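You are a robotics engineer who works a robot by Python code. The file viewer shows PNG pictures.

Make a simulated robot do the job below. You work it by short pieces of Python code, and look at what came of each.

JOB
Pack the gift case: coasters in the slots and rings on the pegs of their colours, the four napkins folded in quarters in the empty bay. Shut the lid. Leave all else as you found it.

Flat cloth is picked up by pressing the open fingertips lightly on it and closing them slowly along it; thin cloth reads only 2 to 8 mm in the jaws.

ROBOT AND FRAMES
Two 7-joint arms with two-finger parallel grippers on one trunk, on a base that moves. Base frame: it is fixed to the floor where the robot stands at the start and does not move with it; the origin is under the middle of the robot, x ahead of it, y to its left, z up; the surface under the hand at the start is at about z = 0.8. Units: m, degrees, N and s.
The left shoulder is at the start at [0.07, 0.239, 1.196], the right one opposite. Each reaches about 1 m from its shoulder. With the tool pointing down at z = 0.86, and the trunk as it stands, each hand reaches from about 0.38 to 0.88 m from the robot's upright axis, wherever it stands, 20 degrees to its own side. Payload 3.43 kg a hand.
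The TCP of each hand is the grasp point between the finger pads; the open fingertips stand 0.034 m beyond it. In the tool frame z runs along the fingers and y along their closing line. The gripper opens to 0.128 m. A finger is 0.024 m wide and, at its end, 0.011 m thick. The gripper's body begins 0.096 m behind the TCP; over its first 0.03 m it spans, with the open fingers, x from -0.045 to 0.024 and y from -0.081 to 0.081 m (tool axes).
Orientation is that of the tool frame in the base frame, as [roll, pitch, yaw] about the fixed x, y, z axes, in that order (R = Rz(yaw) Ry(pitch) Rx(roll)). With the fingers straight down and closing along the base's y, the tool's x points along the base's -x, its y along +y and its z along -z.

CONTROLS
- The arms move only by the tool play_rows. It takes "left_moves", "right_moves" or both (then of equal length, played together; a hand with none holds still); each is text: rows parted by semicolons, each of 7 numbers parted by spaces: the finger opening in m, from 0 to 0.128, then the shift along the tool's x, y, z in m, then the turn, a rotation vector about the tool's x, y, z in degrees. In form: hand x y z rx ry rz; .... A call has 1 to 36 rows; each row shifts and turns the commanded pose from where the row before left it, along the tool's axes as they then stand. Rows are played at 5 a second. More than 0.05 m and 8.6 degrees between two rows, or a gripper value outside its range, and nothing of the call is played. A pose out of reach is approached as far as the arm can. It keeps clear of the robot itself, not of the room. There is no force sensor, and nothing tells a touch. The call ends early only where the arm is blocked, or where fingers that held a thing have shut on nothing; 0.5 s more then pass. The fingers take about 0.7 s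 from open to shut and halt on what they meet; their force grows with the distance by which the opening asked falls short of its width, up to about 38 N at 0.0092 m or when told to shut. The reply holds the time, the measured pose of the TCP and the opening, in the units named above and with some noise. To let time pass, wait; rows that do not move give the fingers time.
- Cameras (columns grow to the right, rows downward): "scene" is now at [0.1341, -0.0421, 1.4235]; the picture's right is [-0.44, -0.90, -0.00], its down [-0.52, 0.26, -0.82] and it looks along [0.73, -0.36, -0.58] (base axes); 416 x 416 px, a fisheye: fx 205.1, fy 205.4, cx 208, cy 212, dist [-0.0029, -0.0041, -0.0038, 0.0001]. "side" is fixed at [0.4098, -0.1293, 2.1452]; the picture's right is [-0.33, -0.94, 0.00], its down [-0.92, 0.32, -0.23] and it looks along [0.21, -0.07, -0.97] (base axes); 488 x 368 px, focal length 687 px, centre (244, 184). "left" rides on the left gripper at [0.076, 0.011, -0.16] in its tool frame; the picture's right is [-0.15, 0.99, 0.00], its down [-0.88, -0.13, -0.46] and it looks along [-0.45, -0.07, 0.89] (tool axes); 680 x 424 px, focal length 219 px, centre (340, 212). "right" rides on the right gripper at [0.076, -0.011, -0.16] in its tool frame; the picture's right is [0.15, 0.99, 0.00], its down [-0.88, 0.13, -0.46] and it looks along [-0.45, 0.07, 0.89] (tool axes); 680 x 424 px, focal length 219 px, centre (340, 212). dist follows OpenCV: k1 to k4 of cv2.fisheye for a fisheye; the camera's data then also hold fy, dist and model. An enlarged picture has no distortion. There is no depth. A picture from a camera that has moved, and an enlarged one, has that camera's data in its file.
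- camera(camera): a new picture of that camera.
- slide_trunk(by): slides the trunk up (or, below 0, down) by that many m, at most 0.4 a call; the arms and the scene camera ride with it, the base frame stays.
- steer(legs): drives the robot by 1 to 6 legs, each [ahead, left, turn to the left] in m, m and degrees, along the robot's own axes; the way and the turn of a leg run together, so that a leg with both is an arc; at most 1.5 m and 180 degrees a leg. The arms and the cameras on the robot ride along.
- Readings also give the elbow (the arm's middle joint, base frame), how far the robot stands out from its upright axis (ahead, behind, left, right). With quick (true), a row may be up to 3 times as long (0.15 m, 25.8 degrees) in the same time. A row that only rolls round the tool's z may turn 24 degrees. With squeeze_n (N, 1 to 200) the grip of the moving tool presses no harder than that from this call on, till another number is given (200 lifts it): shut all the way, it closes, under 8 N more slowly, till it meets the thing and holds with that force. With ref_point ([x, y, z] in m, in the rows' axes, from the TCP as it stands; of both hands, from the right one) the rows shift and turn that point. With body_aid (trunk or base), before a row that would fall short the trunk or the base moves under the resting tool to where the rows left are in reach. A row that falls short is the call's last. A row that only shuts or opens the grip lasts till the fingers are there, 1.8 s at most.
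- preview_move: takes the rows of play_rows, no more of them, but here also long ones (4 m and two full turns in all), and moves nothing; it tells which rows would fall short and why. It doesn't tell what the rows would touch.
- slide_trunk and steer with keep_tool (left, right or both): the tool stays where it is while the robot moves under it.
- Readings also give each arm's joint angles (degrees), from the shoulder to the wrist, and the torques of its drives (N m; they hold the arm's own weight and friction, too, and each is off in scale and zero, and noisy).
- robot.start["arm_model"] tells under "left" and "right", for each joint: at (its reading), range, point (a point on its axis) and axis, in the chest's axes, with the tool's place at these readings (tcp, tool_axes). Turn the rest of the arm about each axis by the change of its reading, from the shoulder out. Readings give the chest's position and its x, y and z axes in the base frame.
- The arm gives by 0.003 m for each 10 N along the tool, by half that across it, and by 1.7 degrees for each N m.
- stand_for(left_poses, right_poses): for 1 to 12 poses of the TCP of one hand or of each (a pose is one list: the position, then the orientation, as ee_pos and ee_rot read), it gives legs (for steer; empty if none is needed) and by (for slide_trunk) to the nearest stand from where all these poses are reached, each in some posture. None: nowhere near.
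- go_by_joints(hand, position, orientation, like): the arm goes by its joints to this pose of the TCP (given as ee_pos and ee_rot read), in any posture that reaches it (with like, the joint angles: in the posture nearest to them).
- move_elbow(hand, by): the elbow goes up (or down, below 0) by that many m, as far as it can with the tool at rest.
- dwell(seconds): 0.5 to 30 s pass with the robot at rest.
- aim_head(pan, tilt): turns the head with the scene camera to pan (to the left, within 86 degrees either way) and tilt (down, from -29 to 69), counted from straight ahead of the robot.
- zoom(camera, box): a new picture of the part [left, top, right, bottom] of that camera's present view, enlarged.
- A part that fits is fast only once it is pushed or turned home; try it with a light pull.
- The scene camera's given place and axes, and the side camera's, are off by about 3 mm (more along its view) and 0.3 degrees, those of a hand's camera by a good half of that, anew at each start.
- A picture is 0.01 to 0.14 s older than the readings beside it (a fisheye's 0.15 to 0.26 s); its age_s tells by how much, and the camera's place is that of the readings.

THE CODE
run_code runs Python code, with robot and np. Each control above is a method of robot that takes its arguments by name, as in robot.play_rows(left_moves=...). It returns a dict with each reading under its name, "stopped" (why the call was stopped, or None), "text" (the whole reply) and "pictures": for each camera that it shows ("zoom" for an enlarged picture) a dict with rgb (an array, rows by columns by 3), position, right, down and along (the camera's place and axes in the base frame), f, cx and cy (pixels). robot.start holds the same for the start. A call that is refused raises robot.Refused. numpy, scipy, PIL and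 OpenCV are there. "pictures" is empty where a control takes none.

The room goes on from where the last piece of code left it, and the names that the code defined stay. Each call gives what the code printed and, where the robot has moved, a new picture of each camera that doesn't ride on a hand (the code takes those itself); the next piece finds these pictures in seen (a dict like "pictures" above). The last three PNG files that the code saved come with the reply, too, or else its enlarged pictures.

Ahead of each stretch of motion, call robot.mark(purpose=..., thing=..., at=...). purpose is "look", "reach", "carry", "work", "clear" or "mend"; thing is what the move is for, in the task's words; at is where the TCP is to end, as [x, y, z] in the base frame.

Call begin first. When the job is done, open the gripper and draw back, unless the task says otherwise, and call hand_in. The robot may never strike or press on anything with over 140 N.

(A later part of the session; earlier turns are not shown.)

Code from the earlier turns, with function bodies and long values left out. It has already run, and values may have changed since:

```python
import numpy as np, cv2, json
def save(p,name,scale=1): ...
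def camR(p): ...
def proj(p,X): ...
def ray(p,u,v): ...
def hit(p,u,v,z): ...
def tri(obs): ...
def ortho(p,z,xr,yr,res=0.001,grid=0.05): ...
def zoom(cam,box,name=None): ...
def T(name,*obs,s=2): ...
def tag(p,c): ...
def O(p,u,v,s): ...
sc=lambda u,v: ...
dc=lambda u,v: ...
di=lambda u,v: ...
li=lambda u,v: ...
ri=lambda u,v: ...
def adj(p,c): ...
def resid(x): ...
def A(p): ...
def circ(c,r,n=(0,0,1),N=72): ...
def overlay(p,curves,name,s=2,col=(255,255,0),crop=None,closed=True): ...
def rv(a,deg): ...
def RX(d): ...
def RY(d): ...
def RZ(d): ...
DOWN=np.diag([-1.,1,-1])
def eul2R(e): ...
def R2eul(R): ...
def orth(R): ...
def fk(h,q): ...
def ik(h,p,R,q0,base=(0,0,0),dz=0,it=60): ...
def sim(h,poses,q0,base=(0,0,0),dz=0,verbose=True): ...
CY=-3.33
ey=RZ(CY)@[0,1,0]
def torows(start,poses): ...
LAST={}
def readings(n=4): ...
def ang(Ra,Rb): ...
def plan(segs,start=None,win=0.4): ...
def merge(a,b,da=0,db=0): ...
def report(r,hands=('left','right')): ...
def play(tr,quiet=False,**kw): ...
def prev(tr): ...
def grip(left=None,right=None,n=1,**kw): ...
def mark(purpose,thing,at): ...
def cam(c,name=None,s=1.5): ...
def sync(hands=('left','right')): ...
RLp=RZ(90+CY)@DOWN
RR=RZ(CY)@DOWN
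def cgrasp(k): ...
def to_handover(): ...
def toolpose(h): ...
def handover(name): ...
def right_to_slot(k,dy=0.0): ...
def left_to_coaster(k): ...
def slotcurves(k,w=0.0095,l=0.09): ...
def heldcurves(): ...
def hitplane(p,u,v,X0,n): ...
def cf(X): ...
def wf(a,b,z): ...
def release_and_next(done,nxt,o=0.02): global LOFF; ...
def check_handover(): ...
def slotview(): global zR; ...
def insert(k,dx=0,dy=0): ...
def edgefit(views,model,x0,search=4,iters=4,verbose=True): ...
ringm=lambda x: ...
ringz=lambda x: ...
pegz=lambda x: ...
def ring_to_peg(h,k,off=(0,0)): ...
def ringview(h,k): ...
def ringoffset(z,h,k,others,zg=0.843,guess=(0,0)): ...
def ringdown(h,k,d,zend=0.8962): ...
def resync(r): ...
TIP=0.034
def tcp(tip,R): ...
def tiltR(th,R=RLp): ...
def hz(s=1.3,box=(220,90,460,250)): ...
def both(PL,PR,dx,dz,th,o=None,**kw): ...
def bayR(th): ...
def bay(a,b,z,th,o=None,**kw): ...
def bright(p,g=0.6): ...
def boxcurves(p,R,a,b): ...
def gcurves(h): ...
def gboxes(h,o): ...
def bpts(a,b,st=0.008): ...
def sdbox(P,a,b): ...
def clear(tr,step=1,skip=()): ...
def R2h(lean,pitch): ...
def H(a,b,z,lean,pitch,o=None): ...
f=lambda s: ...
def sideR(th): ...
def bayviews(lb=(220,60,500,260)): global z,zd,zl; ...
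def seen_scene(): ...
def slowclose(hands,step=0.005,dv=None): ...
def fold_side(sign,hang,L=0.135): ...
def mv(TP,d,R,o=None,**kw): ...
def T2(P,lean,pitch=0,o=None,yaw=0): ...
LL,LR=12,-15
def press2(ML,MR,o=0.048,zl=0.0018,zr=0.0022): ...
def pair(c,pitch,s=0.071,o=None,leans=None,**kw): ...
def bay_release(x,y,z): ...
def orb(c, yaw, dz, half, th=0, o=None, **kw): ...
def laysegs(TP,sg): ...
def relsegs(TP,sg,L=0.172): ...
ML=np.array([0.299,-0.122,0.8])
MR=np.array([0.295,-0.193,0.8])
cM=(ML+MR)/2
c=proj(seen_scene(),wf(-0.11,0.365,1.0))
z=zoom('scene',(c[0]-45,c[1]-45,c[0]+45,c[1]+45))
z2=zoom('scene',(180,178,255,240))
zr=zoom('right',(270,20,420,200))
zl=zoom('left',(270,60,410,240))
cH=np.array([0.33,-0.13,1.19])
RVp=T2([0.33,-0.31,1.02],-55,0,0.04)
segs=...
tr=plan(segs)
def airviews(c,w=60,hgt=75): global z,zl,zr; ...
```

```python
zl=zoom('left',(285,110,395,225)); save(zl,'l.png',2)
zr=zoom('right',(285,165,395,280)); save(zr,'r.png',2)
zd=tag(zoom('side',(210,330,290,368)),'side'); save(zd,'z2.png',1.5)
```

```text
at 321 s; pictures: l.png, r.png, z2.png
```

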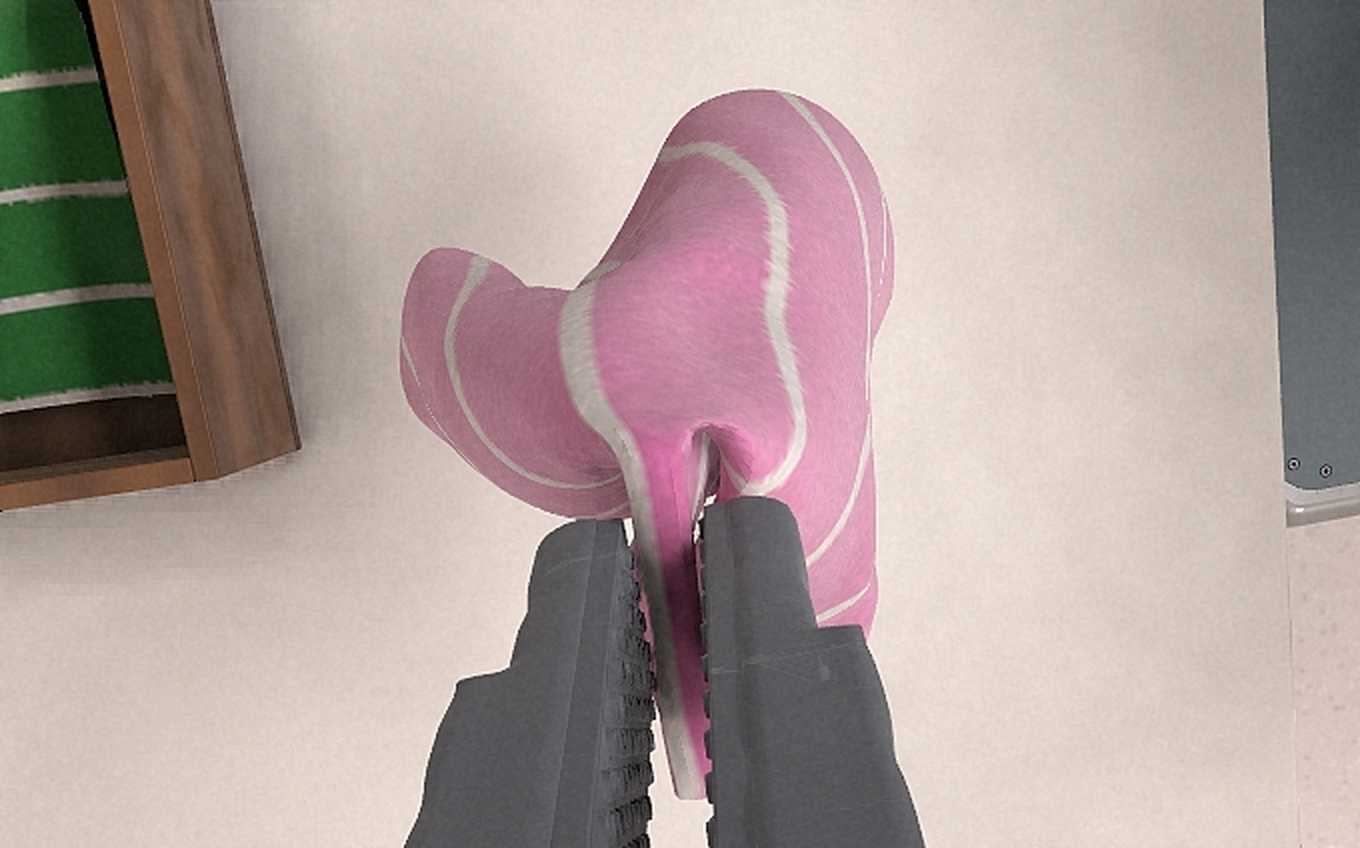

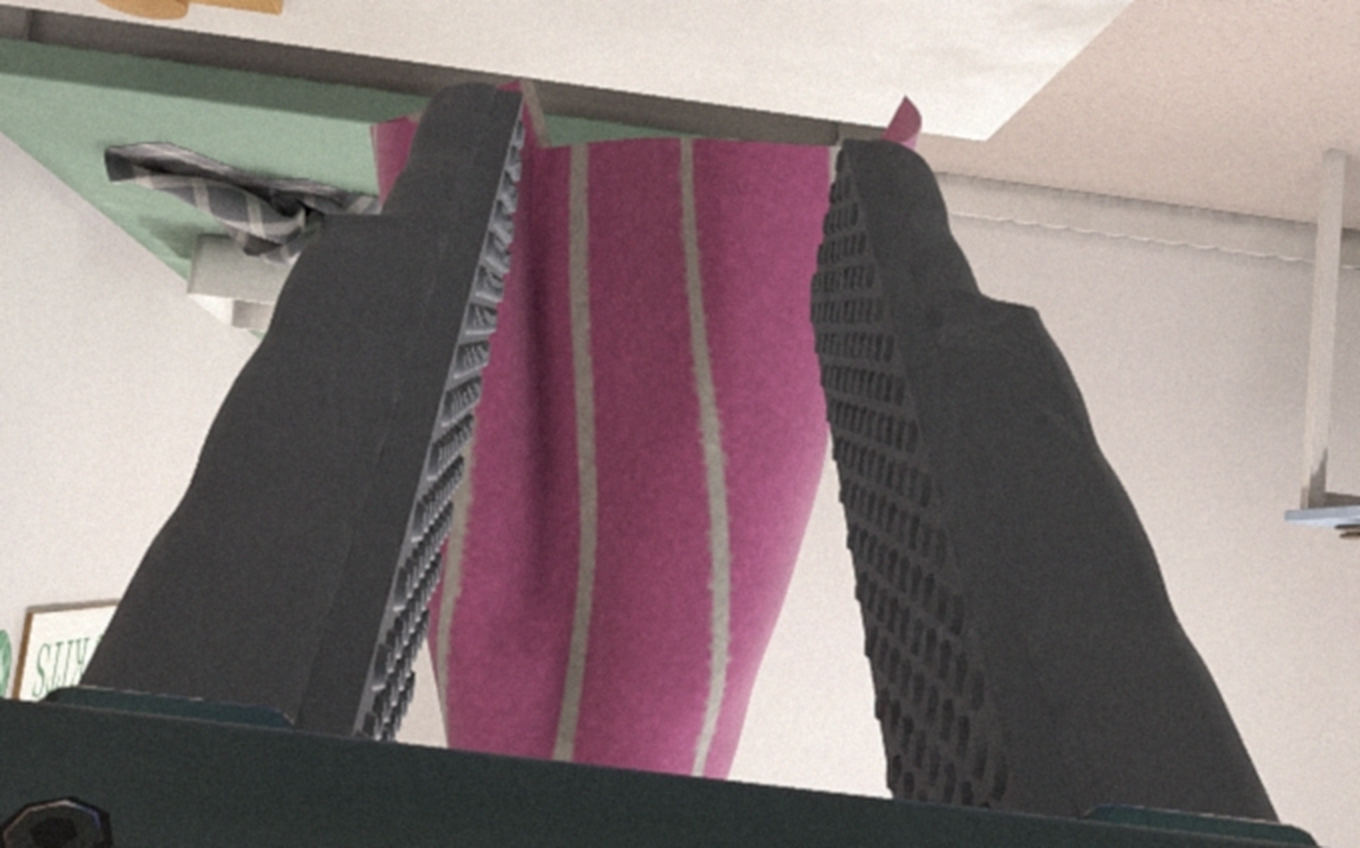

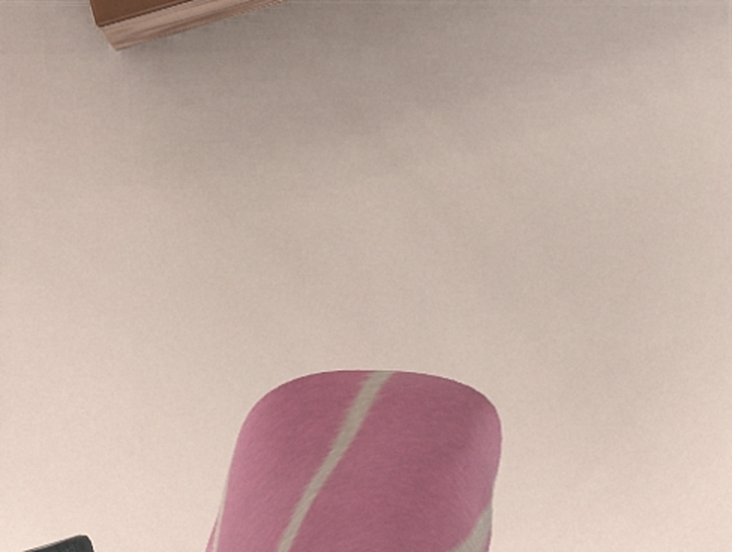

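```python
ps=cam('scene'); uv=proj(ps,np.array([0.33,-0.1,1.05])); print(uv)
z=zoom('scene',(max(uv[0]-70,0),uv[1]-80,uv[0]+70,min(uv[1]+80,416))); save(z,'z1.png',2.2)
zr=cam('right','r.png',1.8); zl=cam('left','l.png',1.8)
print(z['rgb'].shape)
```

```text
[177.29839062 194.83119287]
(416, 416, 3)
at 321 s; pictures: z1.png, r.png, l.png
```

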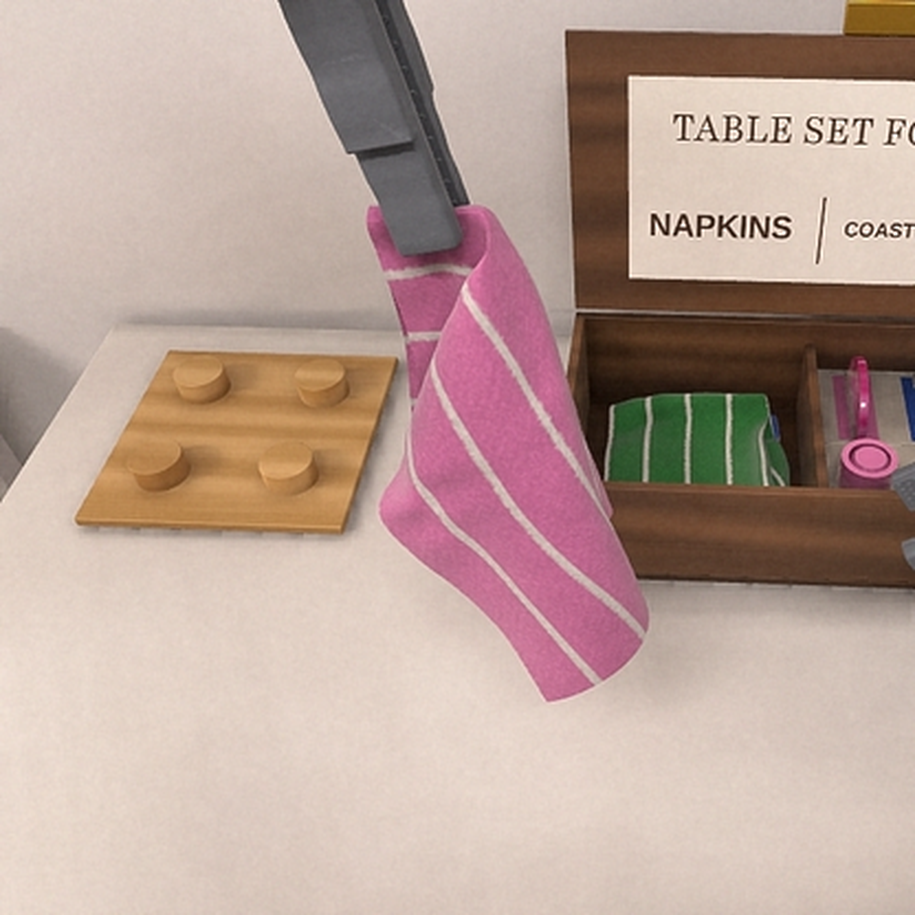

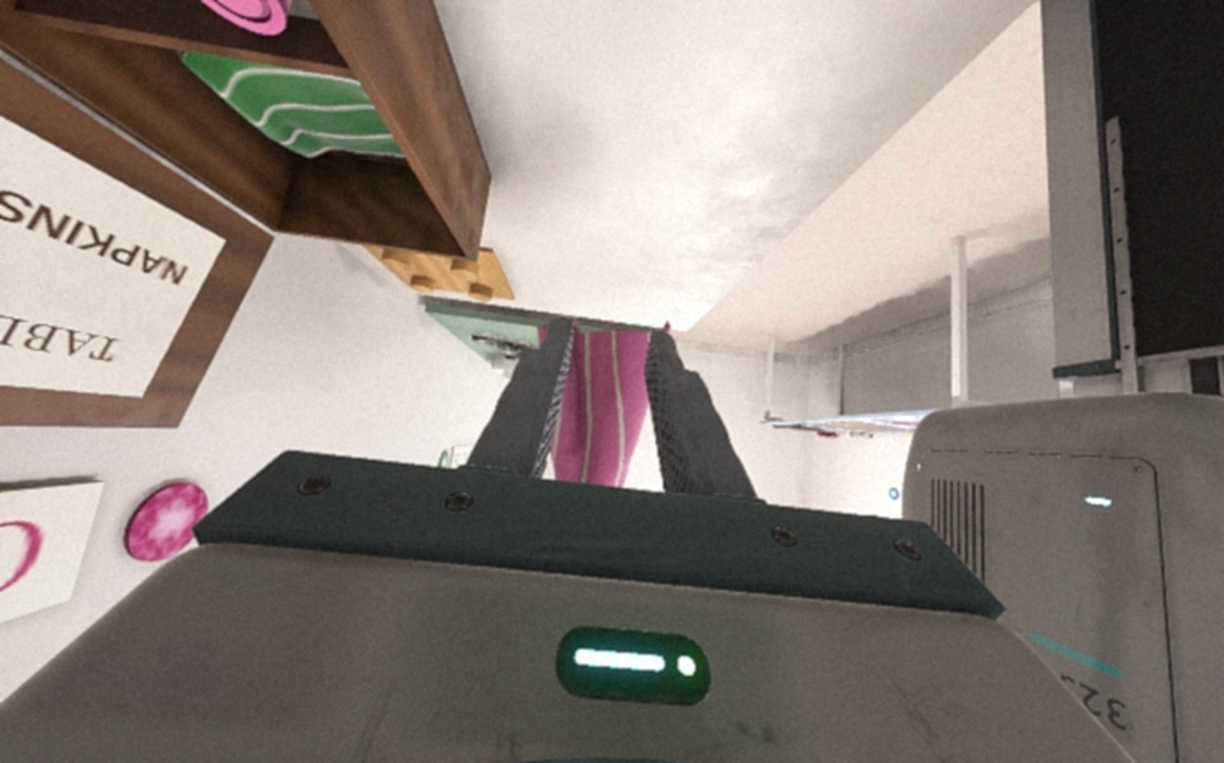

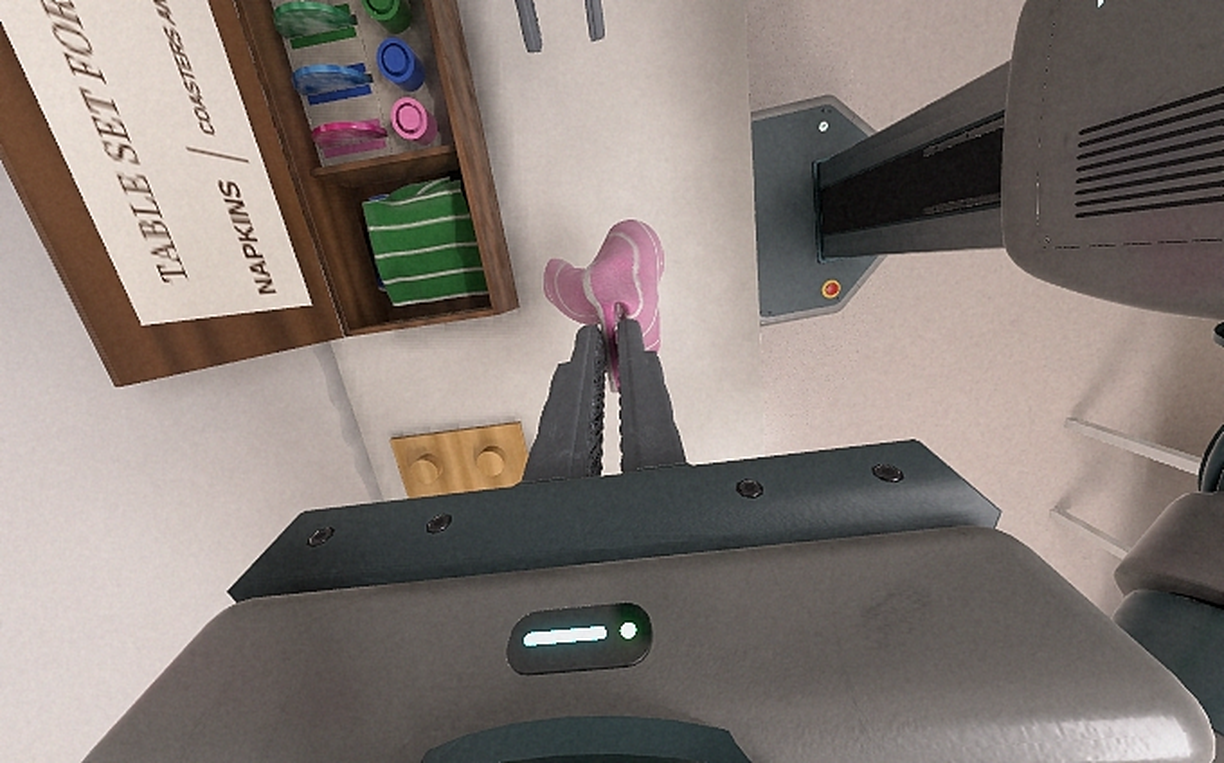

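```python
zr=zoom('right',(280,160,400,280)); save(zr,'r.png',1.4)
zl=zoom('left',(290,110,390,210)); save(zl,'l.png',1.4)
pd=cam('side'); uv=proj(A(pd),np.array([0.33,-0.12,0.97])); print(uv)
zd=zoom('side',(uv[0]-70,uv[1]-70,uv[0]+70,min(uv[1]+70,368))); save(zd,'z2.png',1.6)
print(zr['rgb'].shape,zl['rgb'].shape,zd['rgb'].shape)
```

```text
[254.92534945 394.57235583]
(424, 680, 3) (424, 680, 3) (368, 488, 3)
at 321 s; pictures: r.png, l.png, z2.png
```

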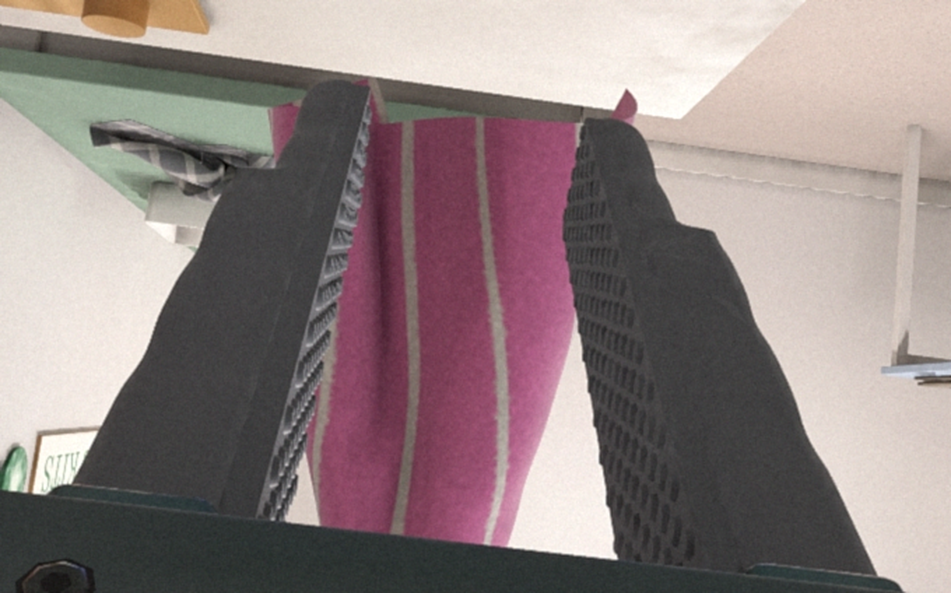

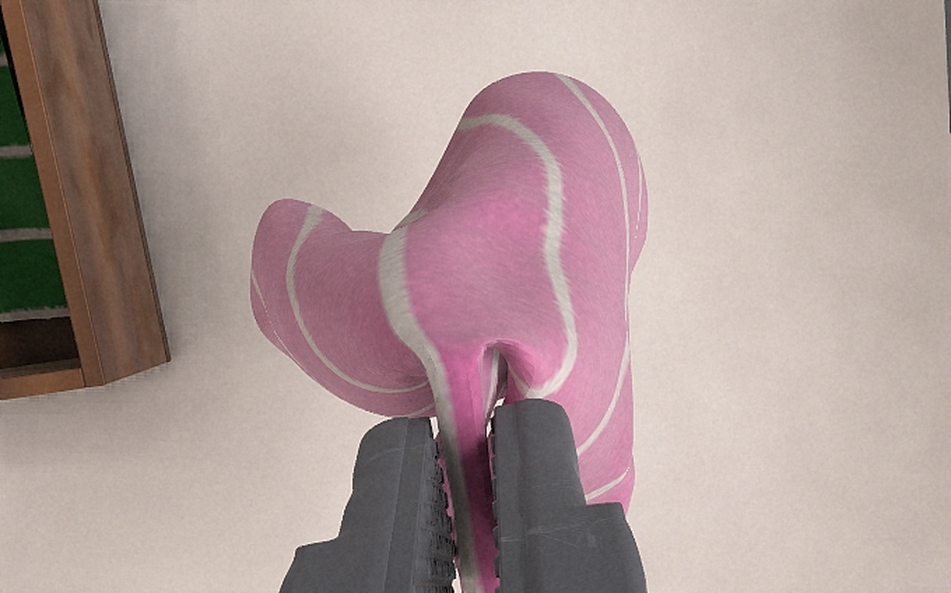

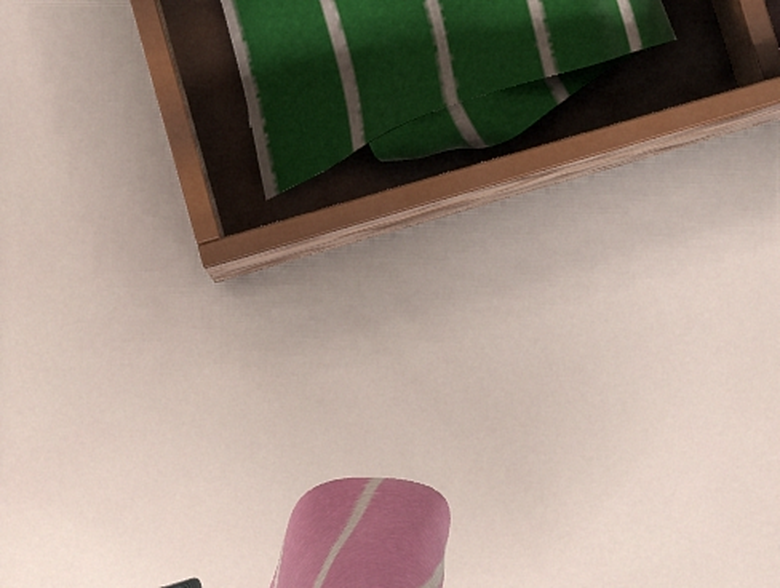

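```python
s1=2.2;s2=1.4
print('D',tri([(z,547/s1,701/s1),(zr,627/s2,90/s2)]))
print('2',tri([(z,644/s1,639/s1),(zr,580/s2,123/s2),(zl,558/s2,74/s2)]))
print('3',tri([(zr,479/s2,117/s2),(zl,457/s2,130/s2)]))
print('4',tri([(zr,407/s2,123/s2),(zl,425/s2,212/s2)]))
print('5',tri([(zr,372/s2,80/s2),(zl,313/s2,205/s2)]))
print('5b',tri([(zr,372/s2,80/s2),(zl,313/s2,205/s2),(A(tag(zd,'side') or zd),377/1.6,478/1.6)]))
print(LL,LR,RLp,RR,DOWN)
```

```text
D (array([ 0.27576771, -0.11930839,  0.94266316]), array([0.0007, 0.0007]))
2 (array([ 0.29668903, -0.17325689,  0.97203348]), array([0.0023, 0.0014, 0.0017]))
3 (array([ 0.33039189, -0.16525647,  0.97303983]), array([0.0001, 0.0001]))
4 (array([ 0.35011179, -0.14403814,  0.97222169]), array([0.0049, 0.0049]))
5 (array([ 0.37429148, -0.15288008,  0.96200285]), array([0.0061, 0.0061]))
5b (array([ 0.38392967, -0.14564671,  0.95848461]), array([0.0148, 0.0084, 0.0188]))
12 -15 [[-0.05808675 -0.99831154  0.        ]
 [-0.99831154  0.05808675  0.        ]
 [ 0.          0.         -1.        ]] [[-0.99831154  0.05808675  0.        ]
 [ 0.05808675  0.99831154  0.        ]
 [ 0.          0.         -1.        ]] [[-1.  0.  0.]
 [ 0.  1.  0.]
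 [ 0.  0. -1.]]
at 321 s; pictures: none, as the robot has not moved
```

```python
segs=[dict(left=T2(np.array([0.33,-0.075,1.07]),8,0,0.0),right=T2(np.array([0.33,-0.29,0.99]),-45,0,0.042),v=0.16),
      dict(left=T2(np.array([0.325,0.06,1.0]),3,0,0.0),right=T2(np.array([0.33,-0.19,0.95]),-28,0,0.042),v=0.11),
      dict(left=T2(np.array([0.32,0.19,0.91]),0,0,0.0),right=T2(np.array([0.33,-0.06,0.91]),-12,0,0.042),v=0.11)]
tr=plan(segs); prev(tr); clear(tr,skip=('table',))
```

```text
20 rows; every row is in reach
clearance mm: []
at 321 s; pictures: scene, side
```

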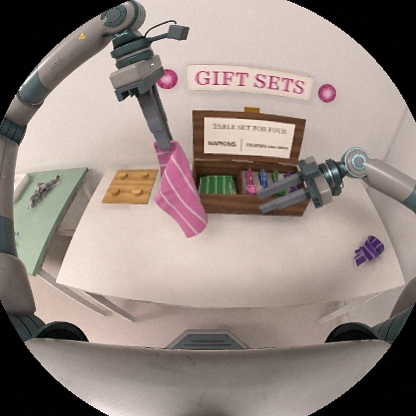

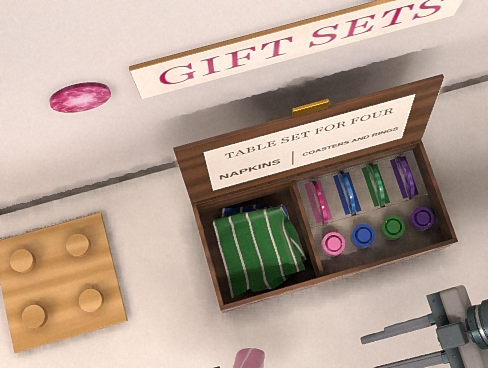

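```python
mark('mend','pink napkin',tr['left'][-1][0]); play(tr)
c=np.array([0.33,0.06,0.83]); uv=proj(seen_scene(),c); z=zoom('scene',(uv[0]-70,uv[1]-70,uv[0]+70,uv[1]+70)); save(z,'z1.png',2.2)
zr=cam('right','r.png',1.8); zl=cam('left','l.png',1.8)
```

```text
left pos [0.3203 0.1891 0.9442] err mm [ 0.3 -0.9  0.2] rot err 0.2 open 0.0086 q [ 85  69 -86 126 -92  91 -35] elb [0.111, 0.455, 1.181]
right pos [ 0.33   -0.068   0.9431] err mm [ 0.4 -0.9 -0.2] rot err 0.3 open 0.0413 q [ 101    8 -106  110   93  -61   13] elb [0.339, -0.444, 1.27]
t 325.9 stopped None
at 326 s; pictures: scene, side, z1.png, r.png, l.png
```

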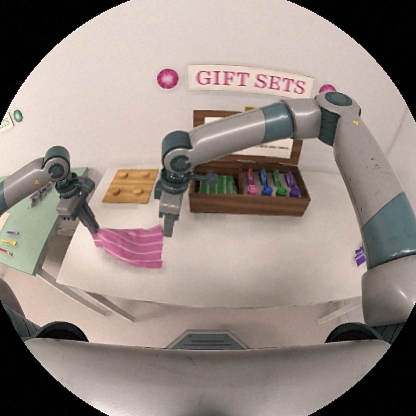

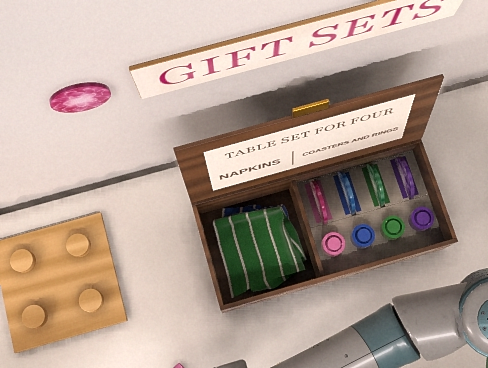

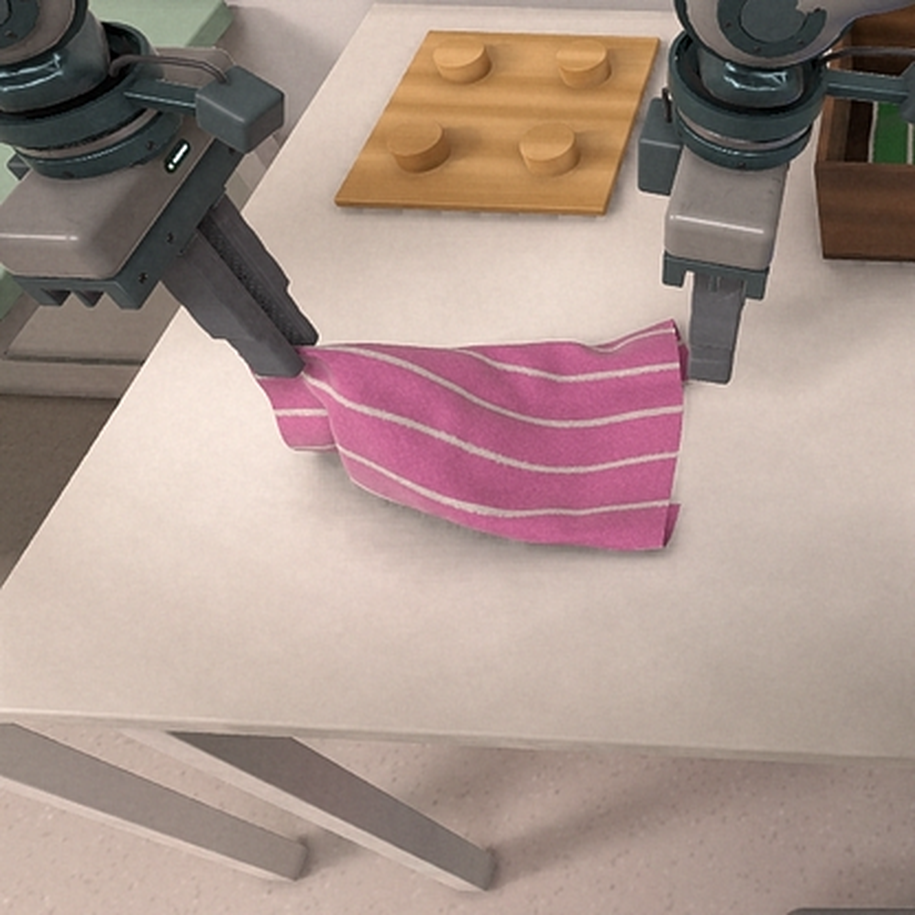

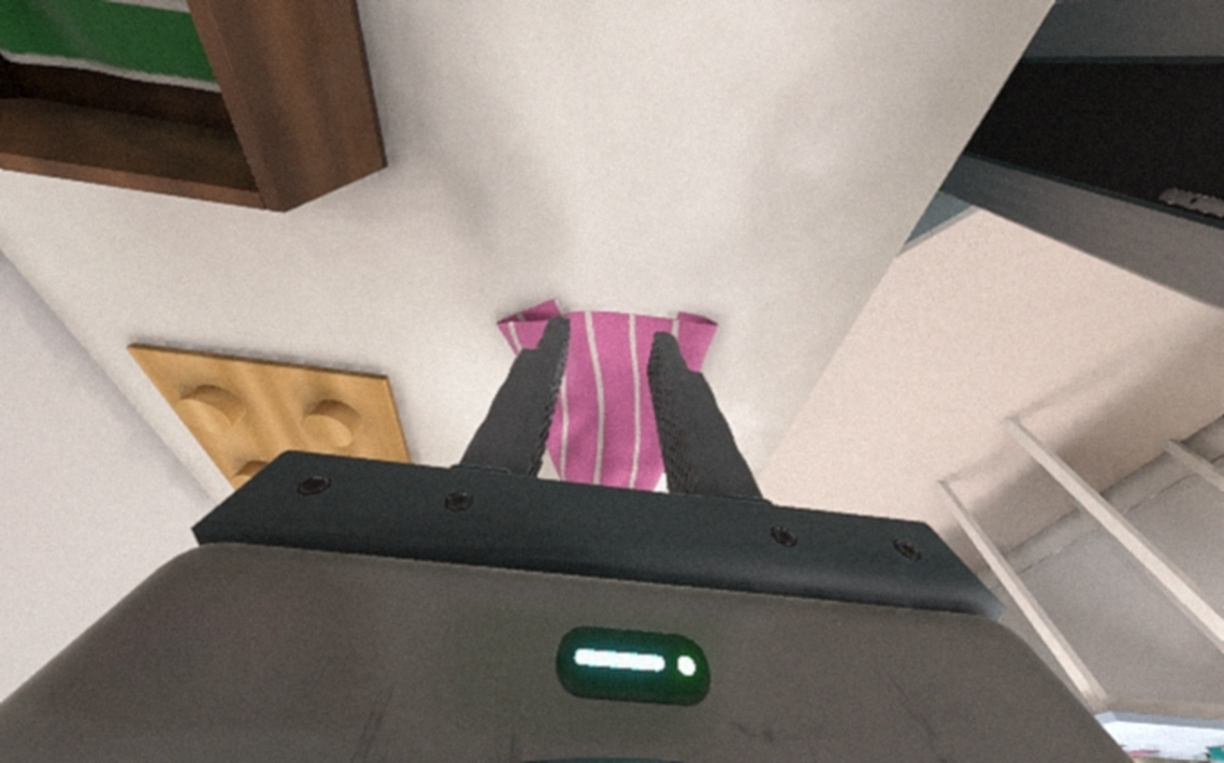

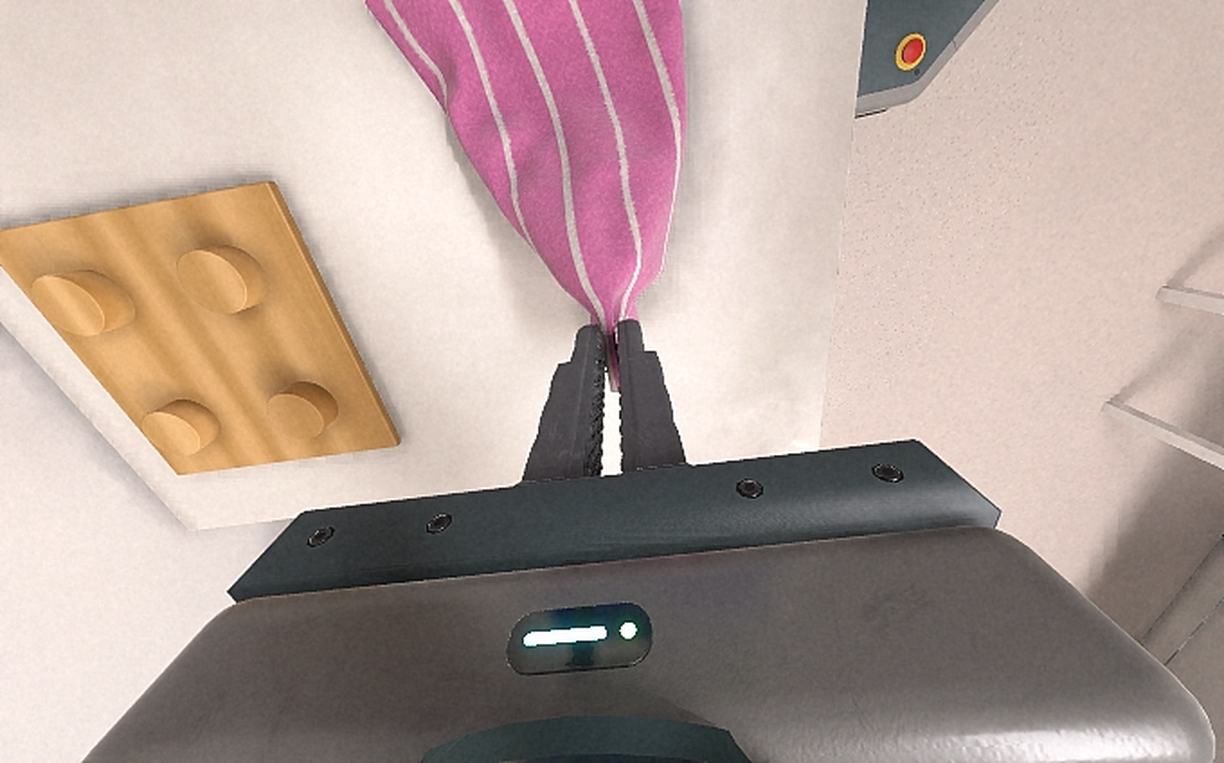

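```python
zr=zoom('right',(265,140,415,240)); save(zr,'r.png',1.6)
uv=proj(seen_scene(),np.array([0.34,-0.0,0.81])); z=zoom('scene',(uv[0]-35,uv[1]-35,uv[0]+35,uv[1]+35)); save(z,'z1.png',2.2)
```

```text
at 326 s; pictures: r.png, z1.png
```

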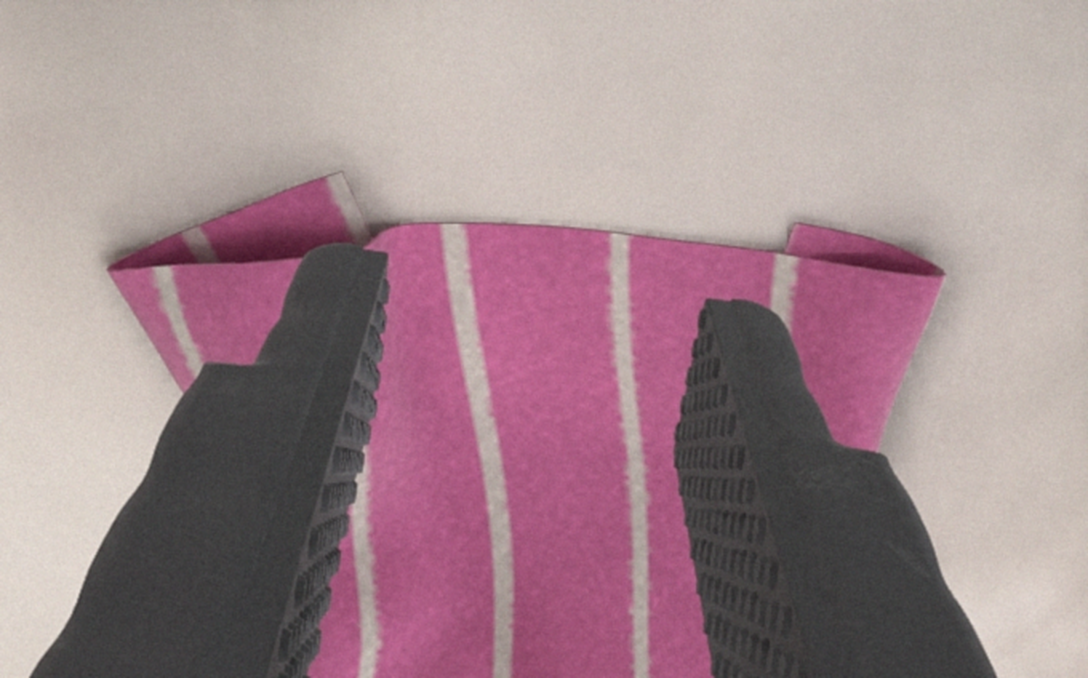

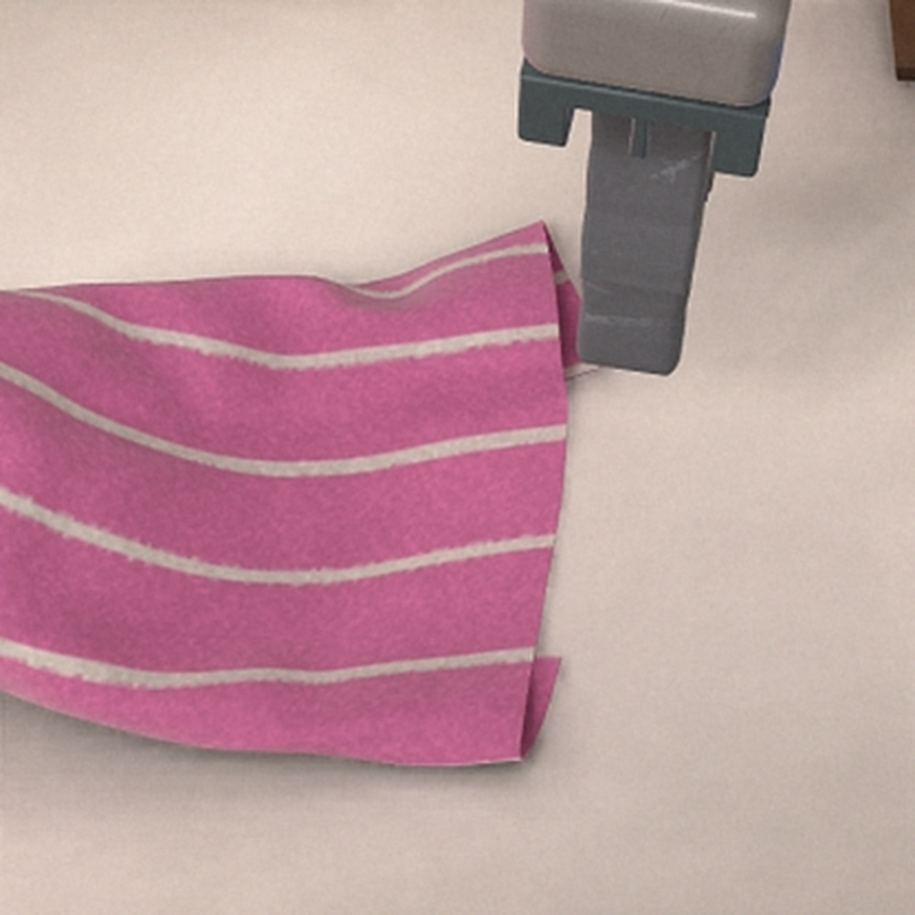

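```python
s=1.6;s1=2.2
for nm,a,b in [('mid',(454,224),(565,432)),('3',(620,234),(553,540)),('2',(787,254),(533,654)),('6',(162,267),(547,247)),('D',(796,223),(560,657)),('farfold',(108,268),(541,221)),('nearfold',(944,274),(522,759))]:
    print(nm,tri([(zr,a[0]/s,a[1]/s),(z,b[0]/s1,b[1]/s1)]),hit(zr,a[0]/s,a[1]/s,0.802))
for nm,a in [('C',(342,172)),('C2',(369,234)),('mid2',(467,310)),('mid3',(487,420)),('mid4',(500,520)),('32',(622,310)),('33',(631,420))]:
    print(nm,hit(zr,a[0]/s,a[1]/s,0.802),hit(zr,a[0]/s,a[1]/s,0.808))
for nm,a in [('mid',(565,432)),('m',(430,450)),('m',(300,468)),('5',(555,330)),('5',(420,348)),('Cedge',(567,380)),('Cedge',(597,368))]:
    print(nm,hit(z,a[0]/s1,a[1]/s1,0.802))
```

```text
mid (array([ 0.34906412, -0.01516247,  0.79733396]), array([0.0001, 0.0001])) [ 0.34879055 -0.01789018  0.802     ]
3 (array([ 0.3130842 , -0.01683823,  0.79818933]), array([0.0002, 0.0002])) [ 0.31330916 -0.01916014  0.802     ]
2 (array([ 0.27689287, -0.01692347,  0.80059702]), array([0.0003, 0.0003])) [ 0.27708924 -0.01804382  0.802     ]
6 (array([ 0.41147649, -0.00204938,  0.80380935]), array([0.0003, 0.0003])) [ 4.12187533e-01 -5.97968458e-04  8.02000000e-01]
D (array([ 0.27627853, -0.02423369,  0.79994976]), array([0.0003, 0.0003])) [ 0.27662062 -0.02563835  0.802     ]
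farfold (array([0.42487104, 0.0024998 , 0.79906913]), array([0.0003, 0.0003])) [0.42412968 0.00091288 0.802     ]
nearfold (array([ 0.24419579, -0.01957963,  0.80696604]), array([0.0001, 0.0001])) [ 0.24258076 -0.01669011  0.802     ]
C [ 0.37269741 -0.02770731  0.802     ] [ 0.37188337 -0.03089519  0.808     ]
C2 [ 0.36688972 -0.01357149  0.802     ] [ 0.36619977 -0.01706142  0.808     ]
mid2 [0.34486545 0.00339659 0.802     ] [ 3.44646101e-01 -4.55900954e-04  8.08000000e-01]
mid3 [0.33853605 0.03334633 0.802     ] [0.33845195 0.02885388 0.808     ]
mid4 [0.33339369 0.06389038 0.802     ] [0.33341946 0.05874528 0.808     ]
32 [ 3.10606626e-01 -2.49349568e-04  8.02000000e-01] [ 0.3111193  -0.00402394  0.808     ]
33 [0.30488965 0.02965211 0.802     ] [0.30552449 0.02523861 0.808     ]
mid [ 0.34628341 -0.01627103  0.802     ]
m [0.34058759 0.02197445 0.802     ]
m [0.33494367 0.05834991 0.802     ]
5 [ 0.38181237 -0.00848341  0.802     ]
5 [0.37572256 0.03096312 0.802     ]
Cedge [ 0.36409172 -0.01446297  0.802     ]
Cedge [ 0.36820995 -0.02280698  0.802     ]
at 326 s; pictures: none, as the robot has not moved
```

```python
M=np.array([0.3492,-0.008,0.80])
segs=[dict(right=T2(M+[-0.002,-0.006,0.045],-2,1,0.036,yaw=12),v=0.15),dict(right=T2(M+[0,0,0.014],0,1,0.035,yaw=14),v=0.08)]
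tr=plan(segs); prev(tr); clear(tr,skip=('table',))
mark('mend','pink napkin',tr['right'][-1][0]); play(tr)
zr=zoom('right',(270,120,410,230)); save(zr,'r.png',1.6)
for P in [M+[0,0,0.002]]:
    print(proj(zr,P)*1.6)
p,R=toolpose('right')[:2]
for g in(-1,1):
    t=p+R@np.array([0.012,g*0.0175,0.034]); t2=t.copy(); t2[2]=0.802; print(proj(zr,t)*1.6,proj(zr,t2)*1.6)
```

```text
7 rows; every row is in reach
clearance mm: []
right pos [ 0.349 -0.008  0.848] err mm [0.4 0.1 0. ] rot err 0.2 open 0.0352 q [  94   -8 -112   90   93  -67   -5] elb [0.338, -0.324, 1.214]
t 327.7 stopped None
[543.33031926 411.12597581]
[434.86750747 346.85269277] [441.78124794 322.75961035]
[666.89811861 379.61291926] [662.02858012 355.17783939]
at 328 s; pictures: scene, side, r.png
```

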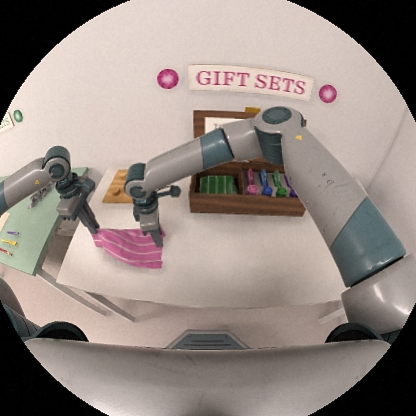

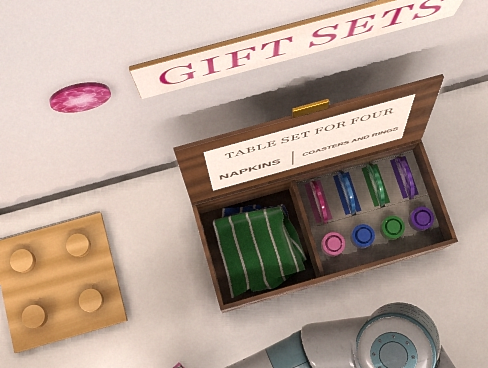

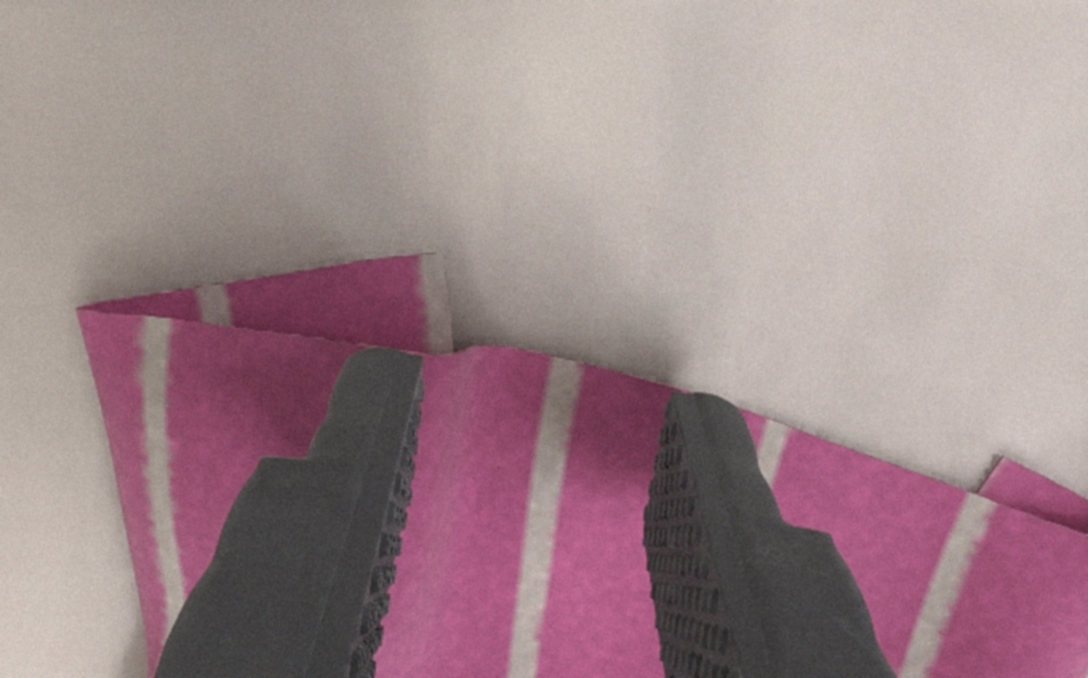

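```python
M=np.array([0.3491,-0.0075,0.80])
tr=plan([dict(right=T2(M+[0,0,0.0002],0,1,0.035,yaw=14),v=0.04)]); mark('work','pink napkin',tr['right'][-1][0]); play(tr); print(LAST['right_joint torques'])
slowclose(['right'],step=0.005)
zr=zoom('right',(270,120,410,230)); save(zr,'r.png',1.6)
uv=proj(seen_scene(),np.array([0.34,-0.0,0.81])); z=zoom('scene',(uv[0]-35,uv[1]-35,uv[0]+35,uv[1]+35)); save(z,'z1.png',2.2)
```

```text
right pos [ 0.3489 -0.008   0.8356] err mm [ 0.4 -0.4  1.4] rot err 0.2 open 0.0355 q [  93   -8 -113   89   92  -67   -5] elb [0.338, -0.322, 1.205]
t 328.9 stopped None
[22.22, -0.31, 8.68, -1.32, 0.01, 0.2, -0.03]
right pos [ 0.3492 -0.0073  0.8357] err mm [0.7 0.3 1.5] rot err 0.4 open 0.0019 q [  93   -8 -113   89   92  -67   -5] elb [0.338, -0.322, 1.204]
t 330.6 stopped None
at 331 s; pictures: scene, side, r.png, z1.png
```

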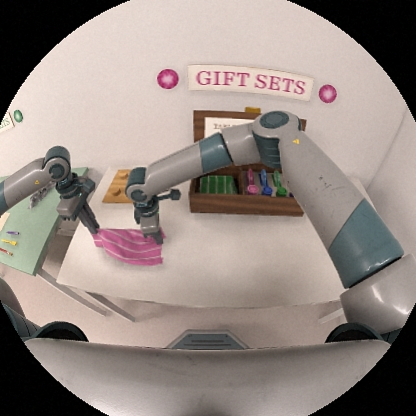

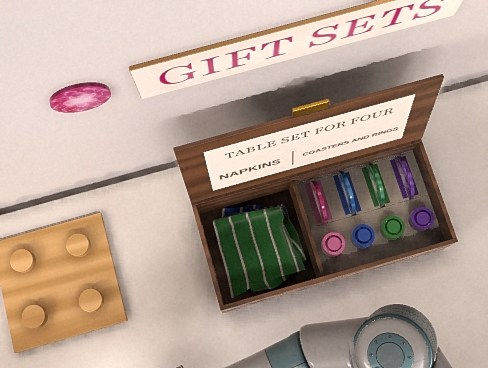

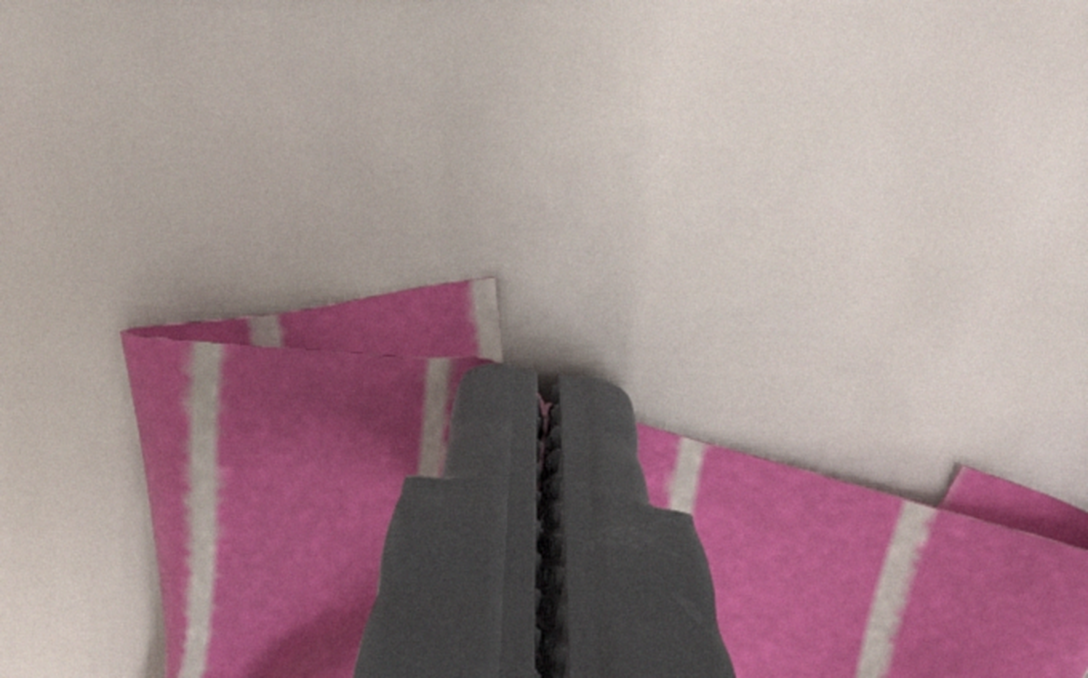

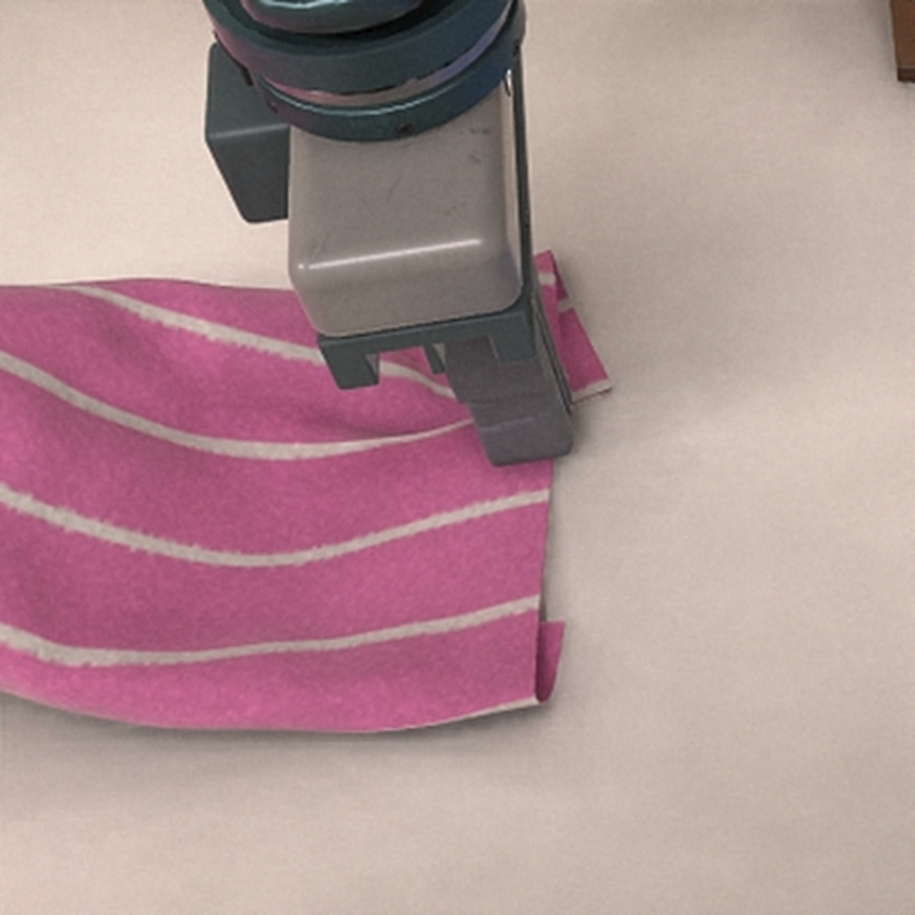

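```python
half=0.123
c0=np.array([0.331,0.085,0.80]); c1=np.array([0.31,-0.04,0.80])
segs=[dict(left=T2(np.array([0.318,0.20,0.935]),0,0,0.0,yaw=5),right=T2(np.array([0.346,-0.025,0.875]),0,0,0.0,yaw=11),v=0.1),
      orb(c0,92,0.17,half,v=0.12)]
for i,yaw in enumerate([75,55,35,15,CY]):
    f=(i+1)/5; segs.append(orb(c0+(c1-c0)*f,yaw,0.175-0.02*f*f,half,v=0.13,w=36))
tr=plan(segs); prev(tr); clear(tr,skip=('table',))
print([round(np.linalg.norm(a[0]+a[1][:,2]*TIP-b[0]-b[1][:,2]*TIP),3) for a,b in zip(tr['left'],tr['right'])])
```

```text
24 rows; every row is in reach
clearance mm: []
[np.float64(0.228), np.float64(0.228), np.float64(0.229), np.float64(0.232), np.float64(0.234), np.float64(0.236), np.float64(0.238), np.float64(0.241), np.float64(0.244), np.float64(0.244), np.float64(0.244), np.float64(0.243), np.float64(0.242), np.float64(0.243), np.float64(0.243), np.float64(0.242), np.float64(0.243), np.float64(0.243), np.float64(0.242), np.float64(0.243), np.float64(0.243), np.float64(0.243), np.float64(0.245), np.float64(0.246)]
at 331 s; pictures: scene, side
```

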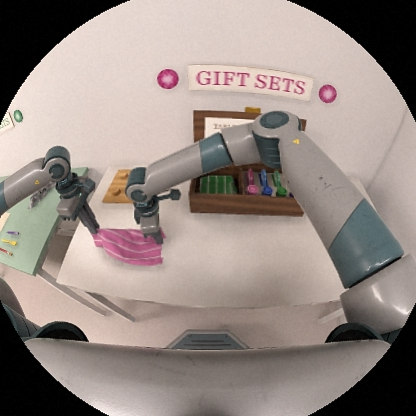

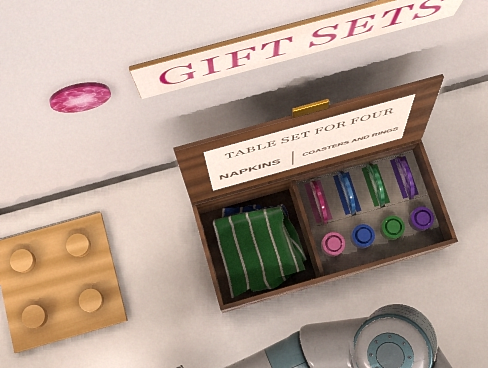

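```python
mark('work','pink napkin',tr['right'][-1][0]); play(tr)
airviews(np.array([0.31,-0.04,0.89]))
```

```text
left pos [ 0.4322 -0.0478  0.9887] err mm [-0.6 -0.7 -0.3] rot err 0.2 open 0.0022 q [  89   32  -84  105  -89   96 -109] elb [0.305, 0.264, 1.194]
right pos [ 0.1886 -0.0337  0.9891] err mm [ 1.4 -0.8  0.1] rot err 0.3 open 0.0016 q [ 121  -10 -109  117  111  -56  118] elb [0.279, -0.308, 1.404]
t 336.0 stopped None
at 336 s; pictures: scene, side, z1.png, r.png, l.png
```

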